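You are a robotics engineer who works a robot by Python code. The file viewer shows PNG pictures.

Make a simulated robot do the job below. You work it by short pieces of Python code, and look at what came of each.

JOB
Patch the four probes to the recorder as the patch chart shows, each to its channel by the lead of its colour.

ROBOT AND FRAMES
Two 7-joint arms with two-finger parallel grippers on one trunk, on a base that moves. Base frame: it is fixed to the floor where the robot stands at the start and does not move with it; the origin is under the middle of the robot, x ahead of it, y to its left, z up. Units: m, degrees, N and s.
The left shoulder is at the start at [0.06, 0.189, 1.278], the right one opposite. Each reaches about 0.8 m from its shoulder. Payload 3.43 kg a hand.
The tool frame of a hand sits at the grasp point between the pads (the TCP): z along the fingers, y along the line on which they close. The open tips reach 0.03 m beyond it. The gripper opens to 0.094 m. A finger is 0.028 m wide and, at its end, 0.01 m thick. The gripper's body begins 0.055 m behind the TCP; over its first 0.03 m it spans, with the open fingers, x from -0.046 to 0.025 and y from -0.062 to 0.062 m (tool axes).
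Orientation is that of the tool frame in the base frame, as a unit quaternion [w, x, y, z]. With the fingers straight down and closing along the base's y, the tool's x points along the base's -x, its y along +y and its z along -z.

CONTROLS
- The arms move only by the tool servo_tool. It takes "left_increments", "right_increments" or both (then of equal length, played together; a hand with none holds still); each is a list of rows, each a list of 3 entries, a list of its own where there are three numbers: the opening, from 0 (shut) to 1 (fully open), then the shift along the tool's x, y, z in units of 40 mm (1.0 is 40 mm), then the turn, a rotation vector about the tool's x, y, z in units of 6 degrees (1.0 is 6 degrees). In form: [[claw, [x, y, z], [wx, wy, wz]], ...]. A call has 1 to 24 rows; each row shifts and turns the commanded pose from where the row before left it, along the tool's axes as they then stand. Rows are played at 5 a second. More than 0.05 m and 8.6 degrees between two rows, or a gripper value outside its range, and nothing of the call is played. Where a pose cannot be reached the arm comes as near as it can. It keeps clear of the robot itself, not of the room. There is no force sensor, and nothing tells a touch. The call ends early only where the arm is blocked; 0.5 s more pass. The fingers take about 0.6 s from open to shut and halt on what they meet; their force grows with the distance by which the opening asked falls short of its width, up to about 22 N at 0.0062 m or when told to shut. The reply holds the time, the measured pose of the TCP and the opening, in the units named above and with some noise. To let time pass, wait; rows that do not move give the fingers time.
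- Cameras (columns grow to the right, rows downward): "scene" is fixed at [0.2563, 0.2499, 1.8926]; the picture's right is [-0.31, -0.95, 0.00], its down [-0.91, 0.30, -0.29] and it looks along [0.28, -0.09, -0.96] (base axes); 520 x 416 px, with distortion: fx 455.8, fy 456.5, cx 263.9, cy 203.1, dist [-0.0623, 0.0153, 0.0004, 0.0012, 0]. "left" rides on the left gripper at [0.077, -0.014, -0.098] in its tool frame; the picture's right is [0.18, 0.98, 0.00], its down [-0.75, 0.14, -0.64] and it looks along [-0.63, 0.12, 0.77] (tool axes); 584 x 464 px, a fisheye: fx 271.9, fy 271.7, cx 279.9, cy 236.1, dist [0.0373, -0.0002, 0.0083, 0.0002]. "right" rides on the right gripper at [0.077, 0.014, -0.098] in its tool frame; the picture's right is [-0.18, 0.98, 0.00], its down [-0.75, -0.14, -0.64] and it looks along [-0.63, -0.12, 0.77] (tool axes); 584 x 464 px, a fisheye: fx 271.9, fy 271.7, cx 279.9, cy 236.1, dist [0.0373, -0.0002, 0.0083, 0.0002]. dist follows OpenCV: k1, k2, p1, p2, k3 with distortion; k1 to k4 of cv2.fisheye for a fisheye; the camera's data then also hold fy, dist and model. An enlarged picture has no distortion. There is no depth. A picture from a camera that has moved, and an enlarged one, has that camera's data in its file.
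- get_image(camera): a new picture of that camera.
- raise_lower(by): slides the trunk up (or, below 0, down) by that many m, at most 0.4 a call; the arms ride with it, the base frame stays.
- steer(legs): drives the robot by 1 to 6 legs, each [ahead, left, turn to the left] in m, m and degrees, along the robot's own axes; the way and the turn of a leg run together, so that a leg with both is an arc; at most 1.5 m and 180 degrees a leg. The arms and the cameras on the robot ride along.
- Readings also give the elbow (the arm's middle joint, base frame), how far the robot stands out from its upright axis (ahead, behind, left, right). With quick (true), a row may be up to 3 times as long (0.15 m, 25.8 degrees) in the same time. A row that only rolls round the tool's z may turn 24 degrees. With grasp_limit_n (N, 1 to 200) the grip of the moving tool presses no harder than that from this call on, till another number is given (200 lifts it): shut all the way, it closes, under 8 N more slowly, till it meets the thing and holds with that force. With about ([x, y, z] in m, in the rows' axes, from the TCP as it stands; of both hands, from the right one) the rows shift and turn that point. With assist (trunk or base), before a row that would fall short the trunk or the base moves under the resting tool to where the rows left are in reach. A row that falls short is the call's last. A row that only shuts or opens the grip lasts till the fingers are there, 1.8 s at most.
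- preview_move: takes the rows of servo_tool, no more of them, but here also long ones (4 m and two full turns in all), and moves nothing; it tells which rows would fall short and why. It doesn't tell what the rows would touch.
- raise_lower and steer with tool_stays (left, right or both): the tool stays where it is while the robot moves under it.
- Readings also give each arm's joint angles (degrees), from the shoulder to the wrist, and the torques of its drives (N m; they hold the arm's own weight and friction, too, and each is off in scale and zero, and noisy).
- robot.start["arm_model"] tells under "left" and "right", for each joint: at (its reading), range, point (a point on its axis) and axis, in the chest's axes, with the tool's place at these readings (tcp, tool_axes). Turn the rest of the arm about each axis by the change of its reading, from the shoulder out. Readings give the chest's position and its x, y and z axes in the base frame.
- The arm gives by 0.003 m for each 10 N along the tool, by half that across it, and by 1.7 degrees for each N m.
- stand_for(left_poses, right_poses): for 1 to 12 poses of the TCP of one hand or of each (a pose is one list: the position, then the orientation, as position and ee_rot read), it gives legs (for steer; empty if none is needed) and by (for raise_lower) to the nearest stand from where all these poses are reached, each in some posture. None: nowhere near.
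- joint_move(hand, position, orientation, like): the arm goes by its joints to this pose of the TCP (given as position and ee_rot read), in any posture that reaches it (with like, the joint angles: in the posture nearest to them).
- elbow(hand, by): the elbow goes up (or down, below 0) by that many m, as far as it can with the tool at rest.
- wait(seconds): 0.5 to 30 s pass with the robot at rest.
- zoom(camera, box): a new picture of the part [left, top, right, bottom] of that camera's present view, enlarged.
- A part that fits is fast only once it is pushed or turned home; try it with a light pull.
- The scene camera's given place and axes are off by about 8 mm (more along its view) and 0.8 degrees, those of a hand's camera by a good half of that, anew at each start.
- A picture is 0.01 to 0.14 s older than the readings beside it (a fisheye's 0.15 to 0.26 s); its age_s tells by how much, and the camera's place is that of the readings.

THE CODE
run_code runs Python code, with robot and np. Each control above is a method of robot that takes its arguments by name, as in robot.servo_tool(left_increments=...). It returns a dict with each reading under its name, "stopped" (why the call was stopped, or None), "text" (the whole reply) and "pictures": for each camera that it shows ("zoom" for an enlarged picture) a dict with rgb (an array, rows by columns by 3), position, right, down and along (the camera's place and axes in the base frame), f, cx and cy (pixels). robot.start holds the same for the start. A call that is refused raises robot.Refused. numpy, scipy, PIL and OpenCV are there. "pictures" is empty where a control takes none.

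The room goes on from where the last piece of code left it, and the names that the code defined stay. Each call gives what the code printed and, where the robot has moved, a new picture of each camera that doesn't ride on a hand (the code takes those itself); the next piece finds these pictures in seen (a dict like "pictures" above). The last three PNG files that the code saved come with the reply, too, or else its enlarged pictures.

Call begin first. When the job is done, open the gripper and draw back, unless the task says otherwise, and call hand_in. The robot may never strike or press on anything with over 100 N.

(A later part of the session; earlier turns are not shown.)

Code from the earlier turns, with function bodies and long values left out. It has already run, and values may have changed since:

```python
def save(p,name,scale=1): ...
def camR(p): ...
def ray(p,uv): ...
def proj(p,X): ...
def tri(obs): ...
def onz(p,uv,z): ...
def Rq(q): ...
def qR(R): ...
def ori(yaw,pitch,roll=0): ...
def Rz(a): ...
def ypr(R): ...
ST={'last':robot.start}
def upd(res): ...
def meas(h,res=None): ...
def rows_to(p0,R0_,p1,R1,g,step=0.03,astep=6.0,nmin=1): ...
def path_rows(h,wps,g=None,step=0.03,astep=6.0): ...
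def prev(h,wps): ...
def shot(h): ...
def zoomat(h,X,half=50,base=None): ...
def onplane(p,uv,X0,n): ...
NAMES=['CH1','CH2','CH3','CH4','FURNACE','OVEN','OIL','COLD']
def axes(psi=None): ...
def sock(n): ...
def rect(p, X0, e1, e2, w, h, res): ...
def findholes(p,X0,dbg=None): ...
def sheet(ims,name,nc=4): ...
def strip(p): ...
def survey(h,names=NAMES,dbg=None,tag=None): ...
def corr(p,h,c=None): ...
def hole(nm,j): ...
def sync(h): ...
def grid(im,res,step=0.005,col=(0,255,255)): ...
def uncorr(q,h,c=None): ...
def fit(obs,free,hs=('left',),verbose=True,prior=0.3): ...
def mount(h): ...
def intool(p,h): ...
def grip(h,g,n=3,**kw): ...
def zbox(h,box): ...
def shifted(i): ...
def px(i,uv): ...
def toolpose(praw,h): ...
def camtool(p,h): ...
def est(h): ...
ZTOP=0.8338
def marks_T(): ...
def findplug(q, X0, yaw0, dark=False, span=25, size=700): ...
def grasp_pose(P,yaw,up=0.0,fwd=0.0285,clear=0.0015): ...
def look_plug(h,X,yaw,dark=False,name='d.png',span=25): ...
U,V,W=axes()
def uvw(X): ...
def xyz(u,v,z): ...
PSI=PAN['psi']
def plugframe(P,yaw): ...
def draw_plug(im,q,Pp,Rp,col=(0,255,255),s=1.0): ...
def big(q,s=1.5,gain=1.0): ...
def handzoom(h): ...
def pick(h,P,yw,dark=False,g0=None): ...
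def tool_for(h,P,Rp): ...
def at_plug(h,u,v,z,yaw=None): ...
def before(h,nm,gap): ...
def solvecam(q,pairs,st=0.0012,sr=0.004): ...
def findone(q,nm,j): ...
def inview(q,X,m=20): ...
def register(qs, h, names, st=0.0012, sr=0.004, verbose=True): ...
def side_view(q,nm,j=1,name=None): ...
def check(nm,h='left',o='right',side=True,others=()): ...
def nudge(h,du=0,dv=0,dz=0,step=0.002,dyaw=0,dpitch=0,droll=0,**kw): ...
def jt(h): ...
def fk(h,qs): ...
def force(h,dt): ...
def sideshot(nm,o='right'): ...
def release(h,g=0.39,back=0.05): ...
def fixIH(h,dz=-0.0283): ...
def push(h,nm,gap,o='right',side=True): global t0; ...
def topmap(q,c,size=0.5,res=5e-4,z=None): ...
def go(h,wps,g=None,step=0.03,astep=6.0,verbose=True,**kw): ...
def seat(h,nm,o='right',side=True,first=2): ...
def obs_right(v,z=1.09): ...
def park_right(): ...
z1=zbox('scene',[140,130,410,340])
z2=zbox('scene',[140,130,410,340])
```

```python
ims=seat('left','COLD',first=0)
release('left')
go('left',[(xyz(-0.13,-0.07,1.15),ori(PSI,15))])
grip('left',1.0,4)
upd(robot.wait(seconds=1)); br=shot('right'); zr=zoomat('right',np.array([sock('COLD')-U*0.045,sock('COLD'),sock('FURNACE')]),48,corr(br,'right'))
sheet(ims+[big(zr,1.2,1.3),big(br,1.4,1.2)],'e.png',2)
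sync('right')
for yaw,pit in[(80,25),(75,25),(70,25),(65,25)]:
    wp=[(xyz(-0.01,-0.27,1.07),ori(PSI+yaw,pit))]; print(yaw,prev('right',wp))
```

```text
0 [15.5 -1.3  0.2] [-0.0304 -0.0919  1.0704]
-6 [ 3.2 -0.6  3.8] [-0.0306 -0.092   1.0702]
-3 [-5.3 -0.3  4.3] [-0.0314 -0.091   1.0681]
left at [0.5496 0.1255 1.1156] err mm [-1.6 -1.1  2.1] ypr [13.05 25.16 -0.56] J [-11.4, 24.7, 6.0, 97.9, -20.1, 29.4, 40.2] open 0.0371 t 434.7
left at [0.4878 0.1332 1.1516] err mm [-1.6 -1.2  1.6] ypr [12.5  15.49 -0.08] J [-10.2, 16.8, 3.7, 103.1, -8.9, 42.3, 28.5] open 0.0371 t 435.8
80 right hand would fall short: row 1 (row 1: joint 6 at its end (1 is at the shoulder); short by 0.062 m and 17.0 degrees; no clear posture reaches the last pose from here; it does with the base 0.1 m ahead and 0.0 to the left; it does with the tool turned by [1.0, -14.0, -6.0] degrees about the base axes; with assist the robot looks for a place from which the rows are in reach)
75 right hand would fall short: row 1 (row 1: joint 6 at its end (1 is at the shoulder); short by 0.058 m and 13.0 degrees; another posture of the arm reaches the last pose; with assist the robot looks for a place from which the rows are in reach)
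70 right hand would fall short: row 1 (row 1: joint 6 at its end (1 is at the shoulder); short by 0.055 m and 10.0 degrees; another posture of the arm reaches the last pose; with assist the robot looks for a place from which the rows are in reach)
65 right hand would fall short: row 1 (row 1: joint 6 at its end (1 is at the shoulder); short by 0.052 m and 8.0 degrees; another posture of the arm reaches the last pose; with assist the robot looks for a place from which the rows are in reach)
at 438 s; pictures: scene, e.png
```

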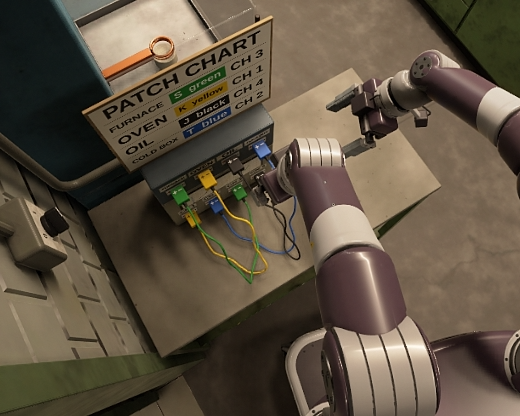

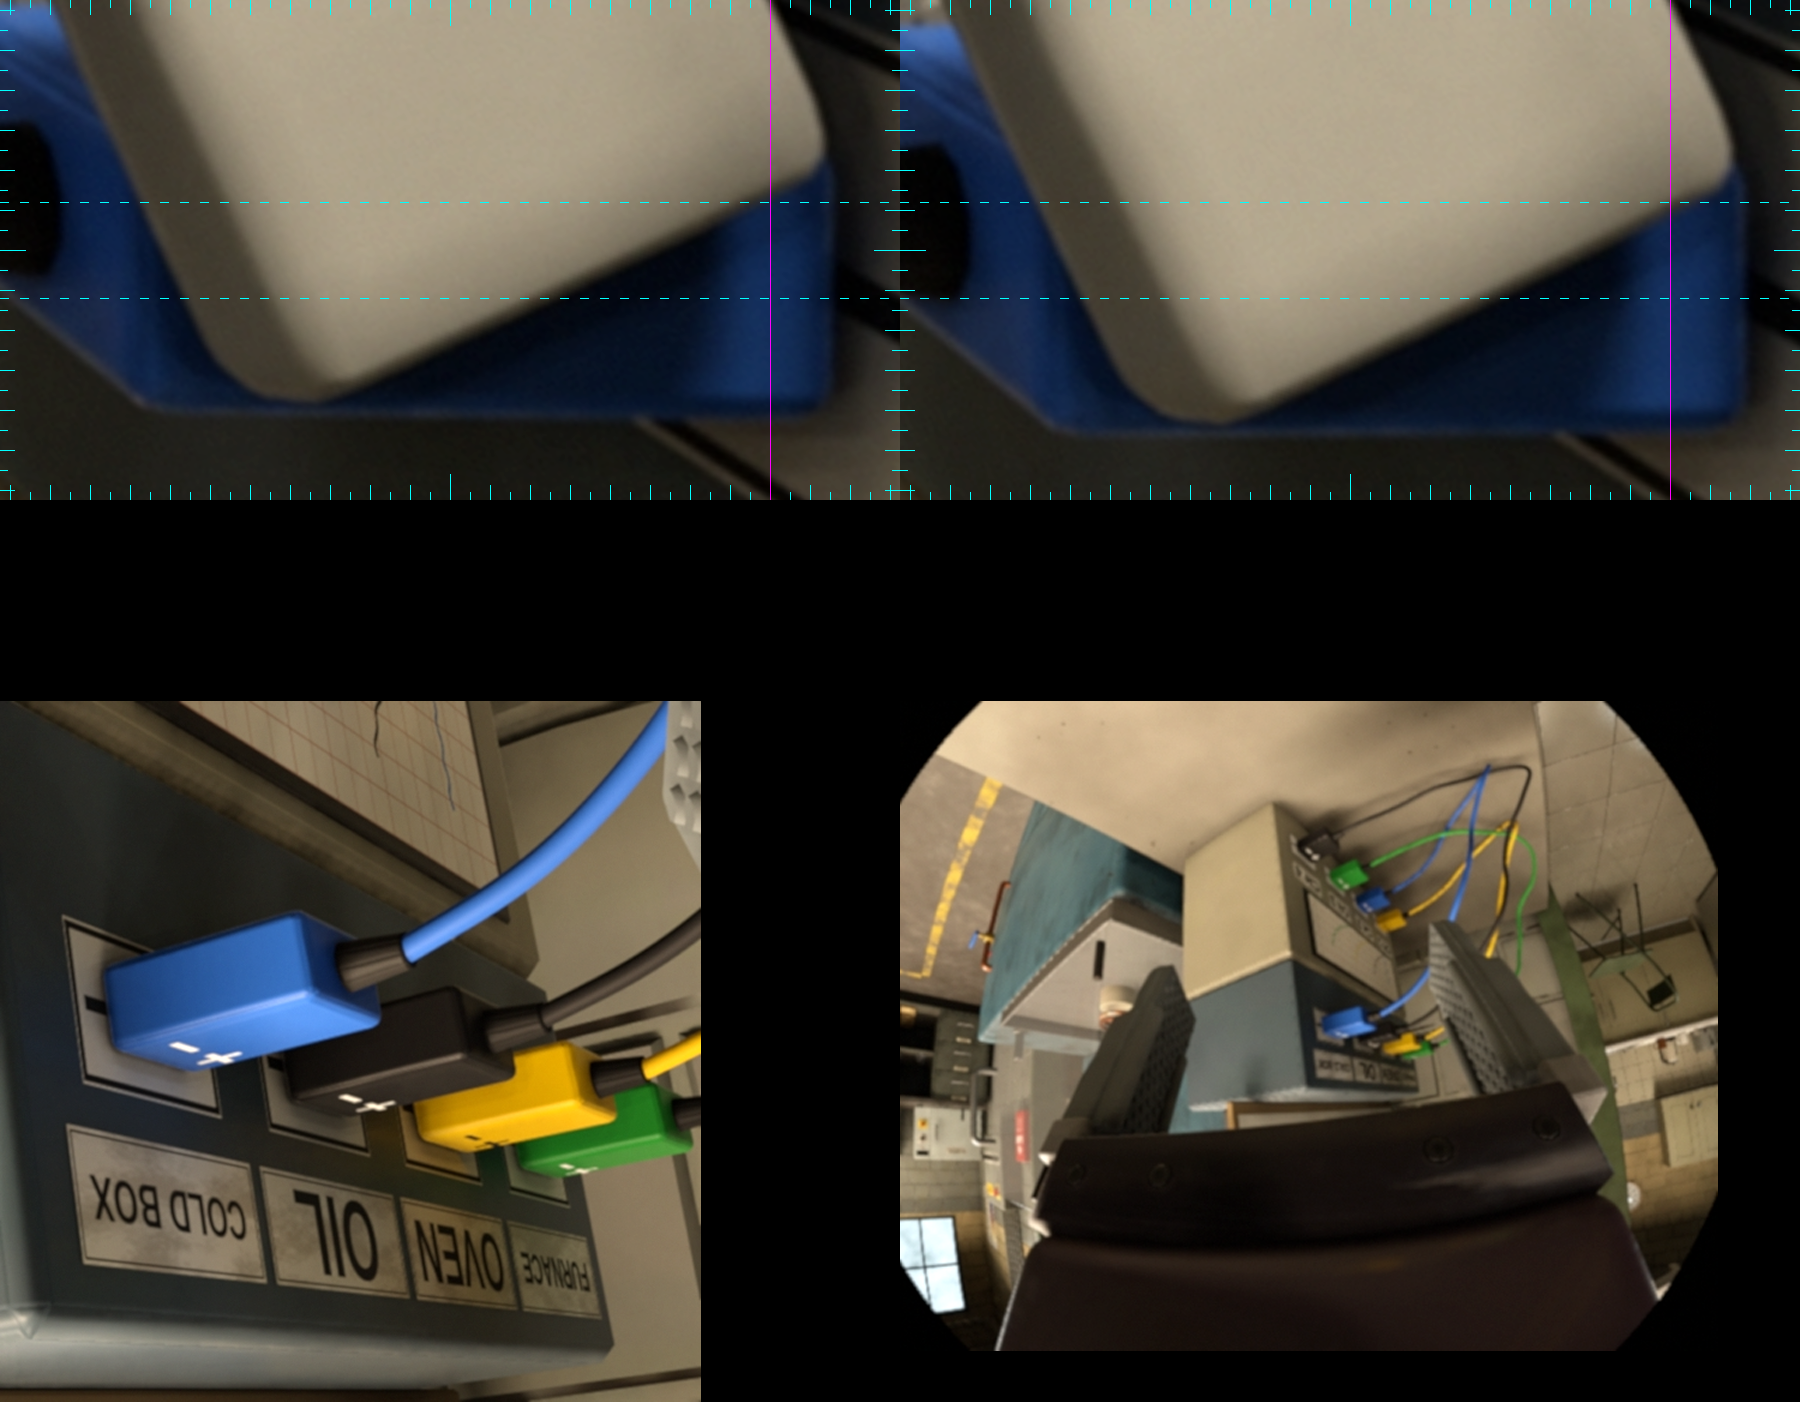

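```python
zl=zoomat('right',np.array([sock('CH4')-U*0.045,sock('CH4'),sock('CH1')]),48,corr(br,'right'))
park_right()
go('left',[(xyz(-0.11,0.01,1.19),ori(PSI,12))])
upd(robot.wait(seconds=1)); b=est('left'); ims=[]; zt=ZTOP
for nm,dk in zip(NAMES,[1,0,0,0,0,1,0,0]):
    X=sock(nm); q=corr(zoomat('left',X-U*0.015,48,corr(b,'left')),'left'); ZTOP=X[2]+0.0066
    P_,yw_,s_=findplug(q,X-U*0.008,PSI,bool(dk),4,400); P_[2]=X[2]
    print(nm,'face u,v mm',((uvw(P_)-uvw(X))*1000).round(1)[:2],'yaw',round(yw_-PSI,1),'score',round(s_,2))
    ims.append(big({'rgb':rect(q,X-U*0.012+W*0.0066,-V,-U,400,400,1.5e-4)},1,1.6))
ZTOP=zt
sheet(ims[4:]+ims[:4],'d.png',4)
go('left',[(np.array([0.36,0.08,1.19]),ori(0,5))])
upd(robot.wait(seconds=5))
z1=zbox('scene',[70,10,330,300]); sheet([big(z1,2),big(zl,1.4,1.3)],'z1.png',2)
print(ST['last']['text'])
```

```text
right at [ 0.38   -0.4435  1.0991] err mm [ 0.  -3.5 -0.9] ypr [ 0.11 -0.11  0.46] J [38.7, 14.9, 24.7, 86.1, 0.3, 54.5, -38.9] open 0.0941 t 442.2
left at [0.4903 0.2156 1.192 ] err mm [-0.9 -1.2  2. ] ypr [12.72 12.26  0.14] J [2.7, 16.9, 0.3, 97.4, -2.7, 53.4, 11.4] open 0.0936 t 443.4
CH1 face u,v mm [-1.3 -0.3] yaw 0.2 score 0.86
CH2 face u,v mm [-1.2 -0.3] yaw 0.5 score 0.95
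CH3 face u,v mm [-0.8 -0. ] yaw 0.5 score 0.97
CH4 face u,v mm [-0.7 -0.2] yaw 0.2 score 0.95
FURNACE face u,v mm [-1.2  0.1] yaw 0.5 score 0.97
OVEN face u,v mm [-0.7  0.4] yaw 0.2 score 0.95
OIL face u,v mm [-0.6  0. ] yaw 0.2 score 0.96
COLD face u,v mm [ 4.4 -5.3] yaw -6.0 score 0.17
left at [0.3593 0.0825 1.1889] err mm [-0.7  2.5 -1.1] ypr [-0.    4.93  0.  ] J [-20.7, 0.3, 3.3, 115.8, -2.1, 55.8, 21.7] open 0.0936 t 446.5
clock: 451.5
left_position: [0.3589, 0.0825, 1.1889]
left_ee_rot: [0.043, 0.0, 0.999, 0.0]
left_opening: 0.0936
left_joint angles: [-20.7, 0.3, 3.3, 115.8, -2.0, 55.8, 21.7]
left_joint torques: [0.06, -6.22, -6.47, -4.83, 0.05, -0.08, -0.04]
left_elbow: [0.1046, 0.1757, 1.4946]
right_position: [0.3816, -0.4441, 1.0988]
right_ee_rot: [-0.001, -0.001, 1.0, 0.002]
right_opening: 0.0941
right_joint angles: [38.5, 15.1, 24.7, 85.9, 0.2, 54.5, -38.8]
right_joint torques: [-0.65, -11.89, -8.34, -4.71, 0.0, -0.01, 0.12]
right_elbow: [0.1948, -0.2906, 1.4361]
trunk travel left (down, up): [-0.753, 0.237]
robot x, y, heading: [0.0019, -0.0016, -0.3]
stands out: [0.435, 0.23, 0.272, 0.506]
chest position: [0.0008, -0.0015, 1.1817]
chest axes: [[1.0, 0.0, -0.001], [0.0, 1.0, 0.0009], [0.001, -0.0009, 1.0]]
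at 452 s; pictures: scene, d.png
```

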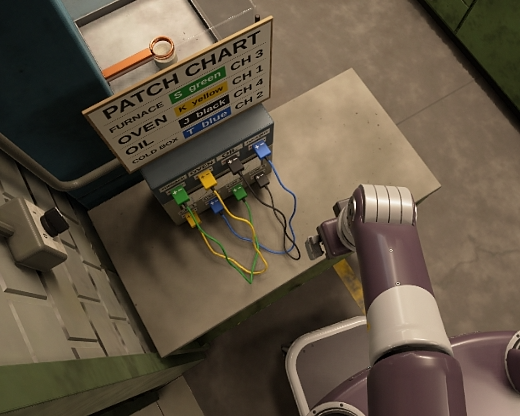

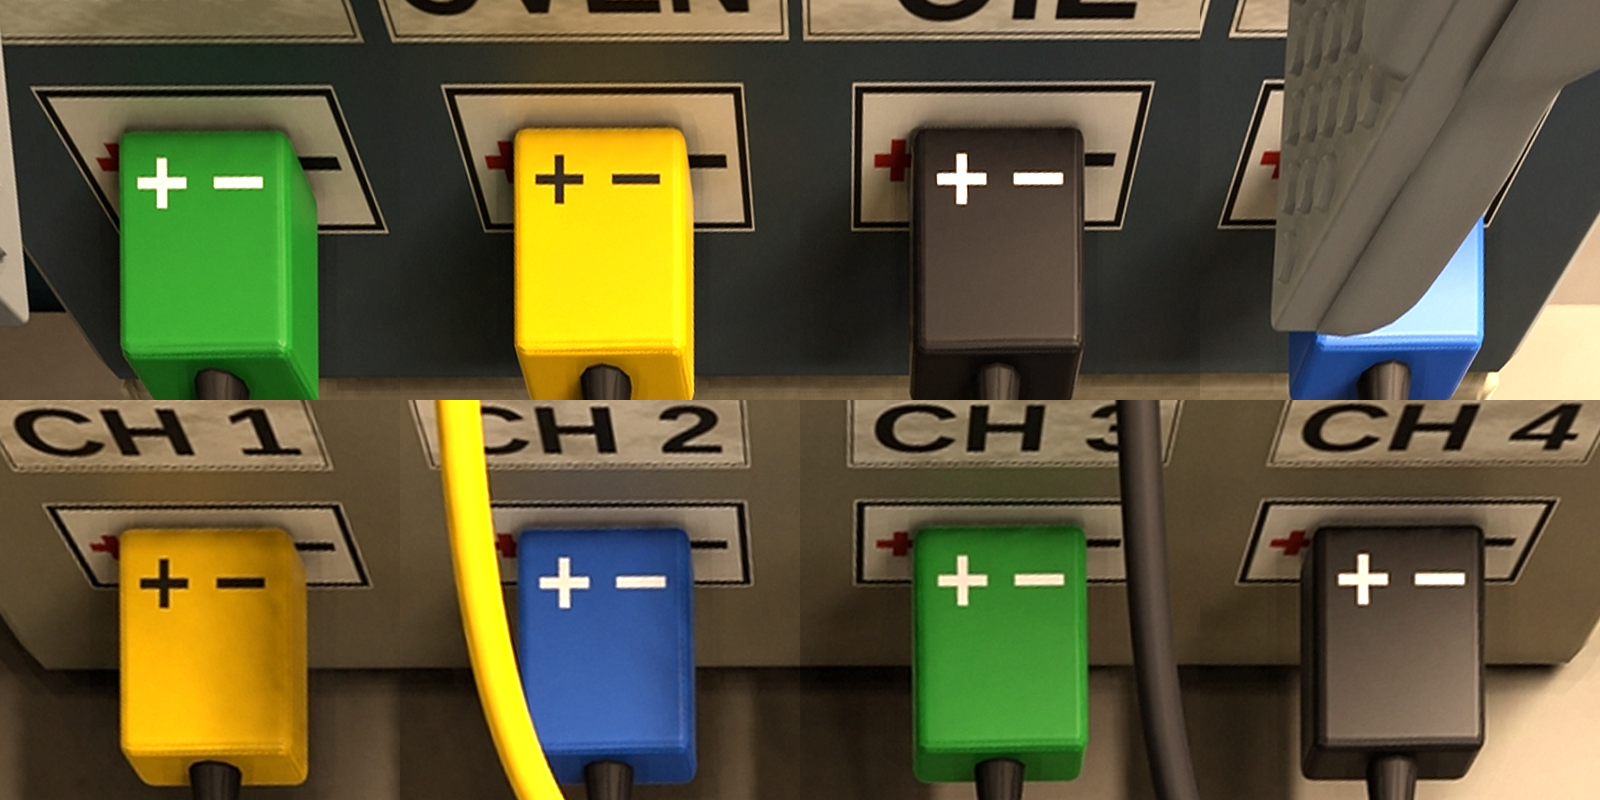

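```python
save(zbox('scene',[75,10,320,295]),'z1.png',2.2)
zs=zbox('scene',[165,120,290,235]); save(zs,'z2.png',2.4)
zt=ZTOP
for nm,dk in zip(NAMES[4:],[0,1,0,0]):
    X=sock(nm); ZTOP=X[2]+0.0066; P_,yw_,s_=findplug(zs,X-U*0.006,PSI,bool(dk),4,420); print(nm,((uvw(P_)-uvw(X))*1000).round(1)[:2],round(s_,2))
ZTOP=zt
```

```text
FURNACE [ 8.2 -0.5] 0.96
OVEN [ 8.3 -0.7] 0.85
OIL [ 8.1 -1.3] 0.94
COLD [ 8.1 -1.9] 0.91
at 452 s; pictures: z1.png, z2.png
```

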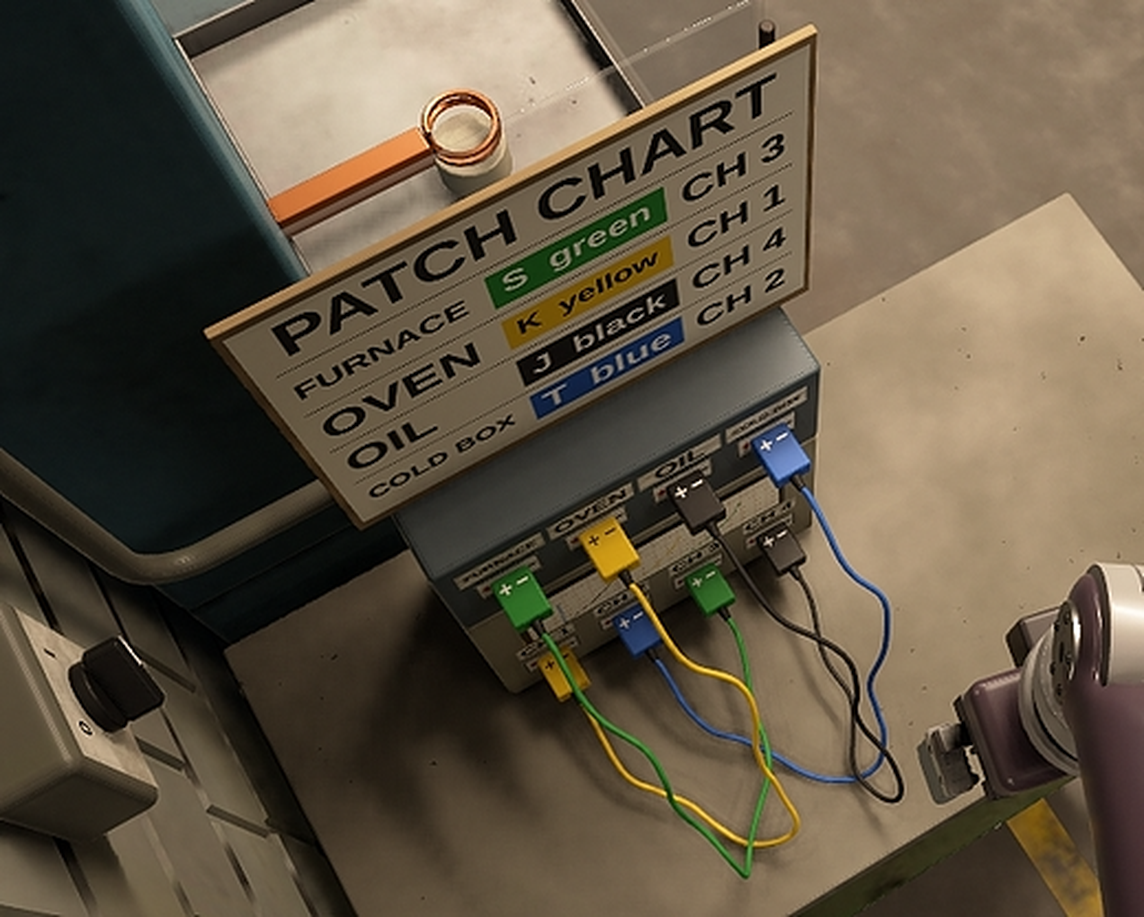

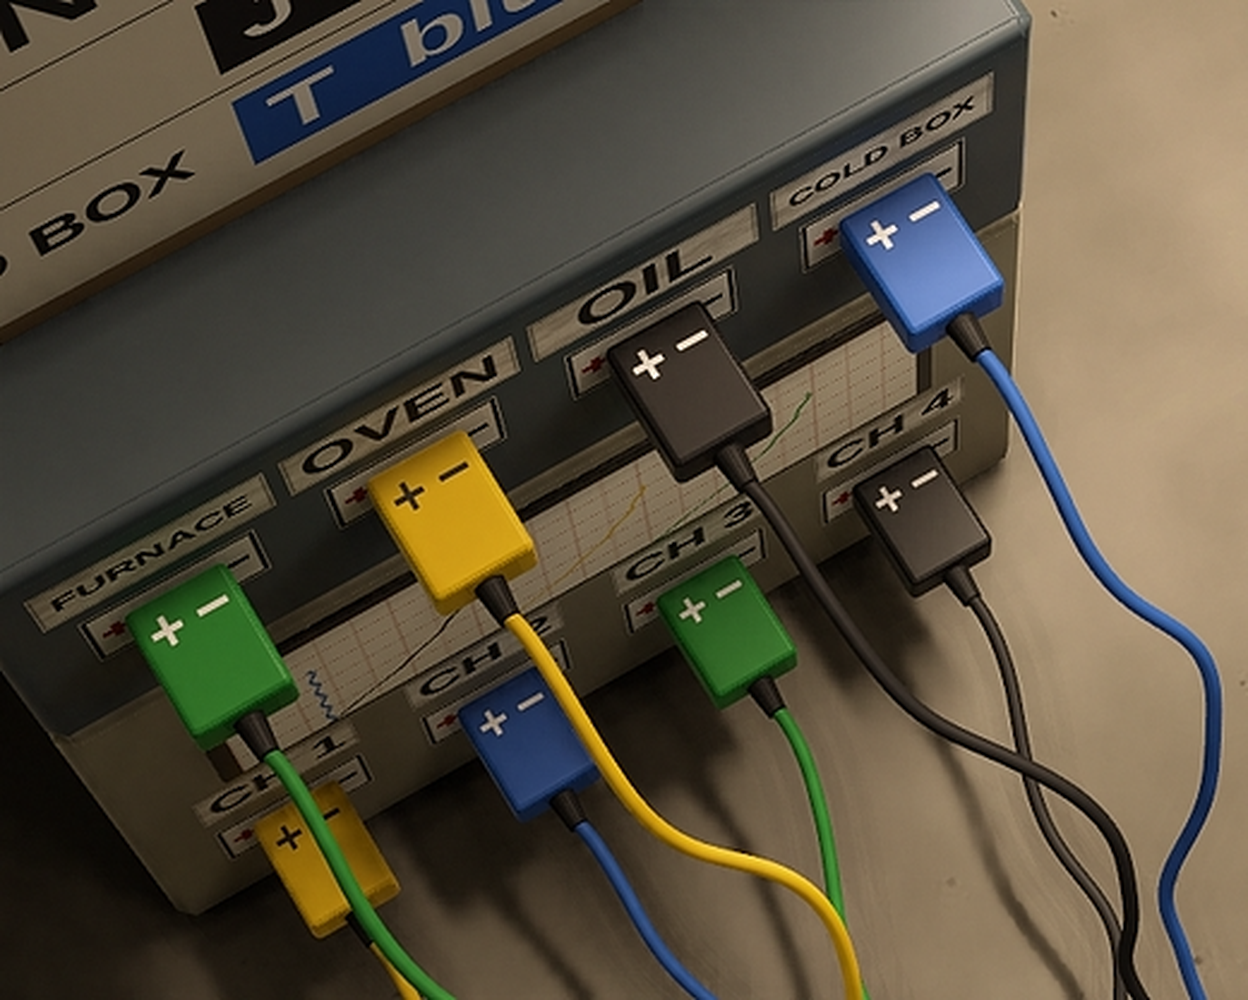

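Request:
hand_in()

```text
Handed in.
```

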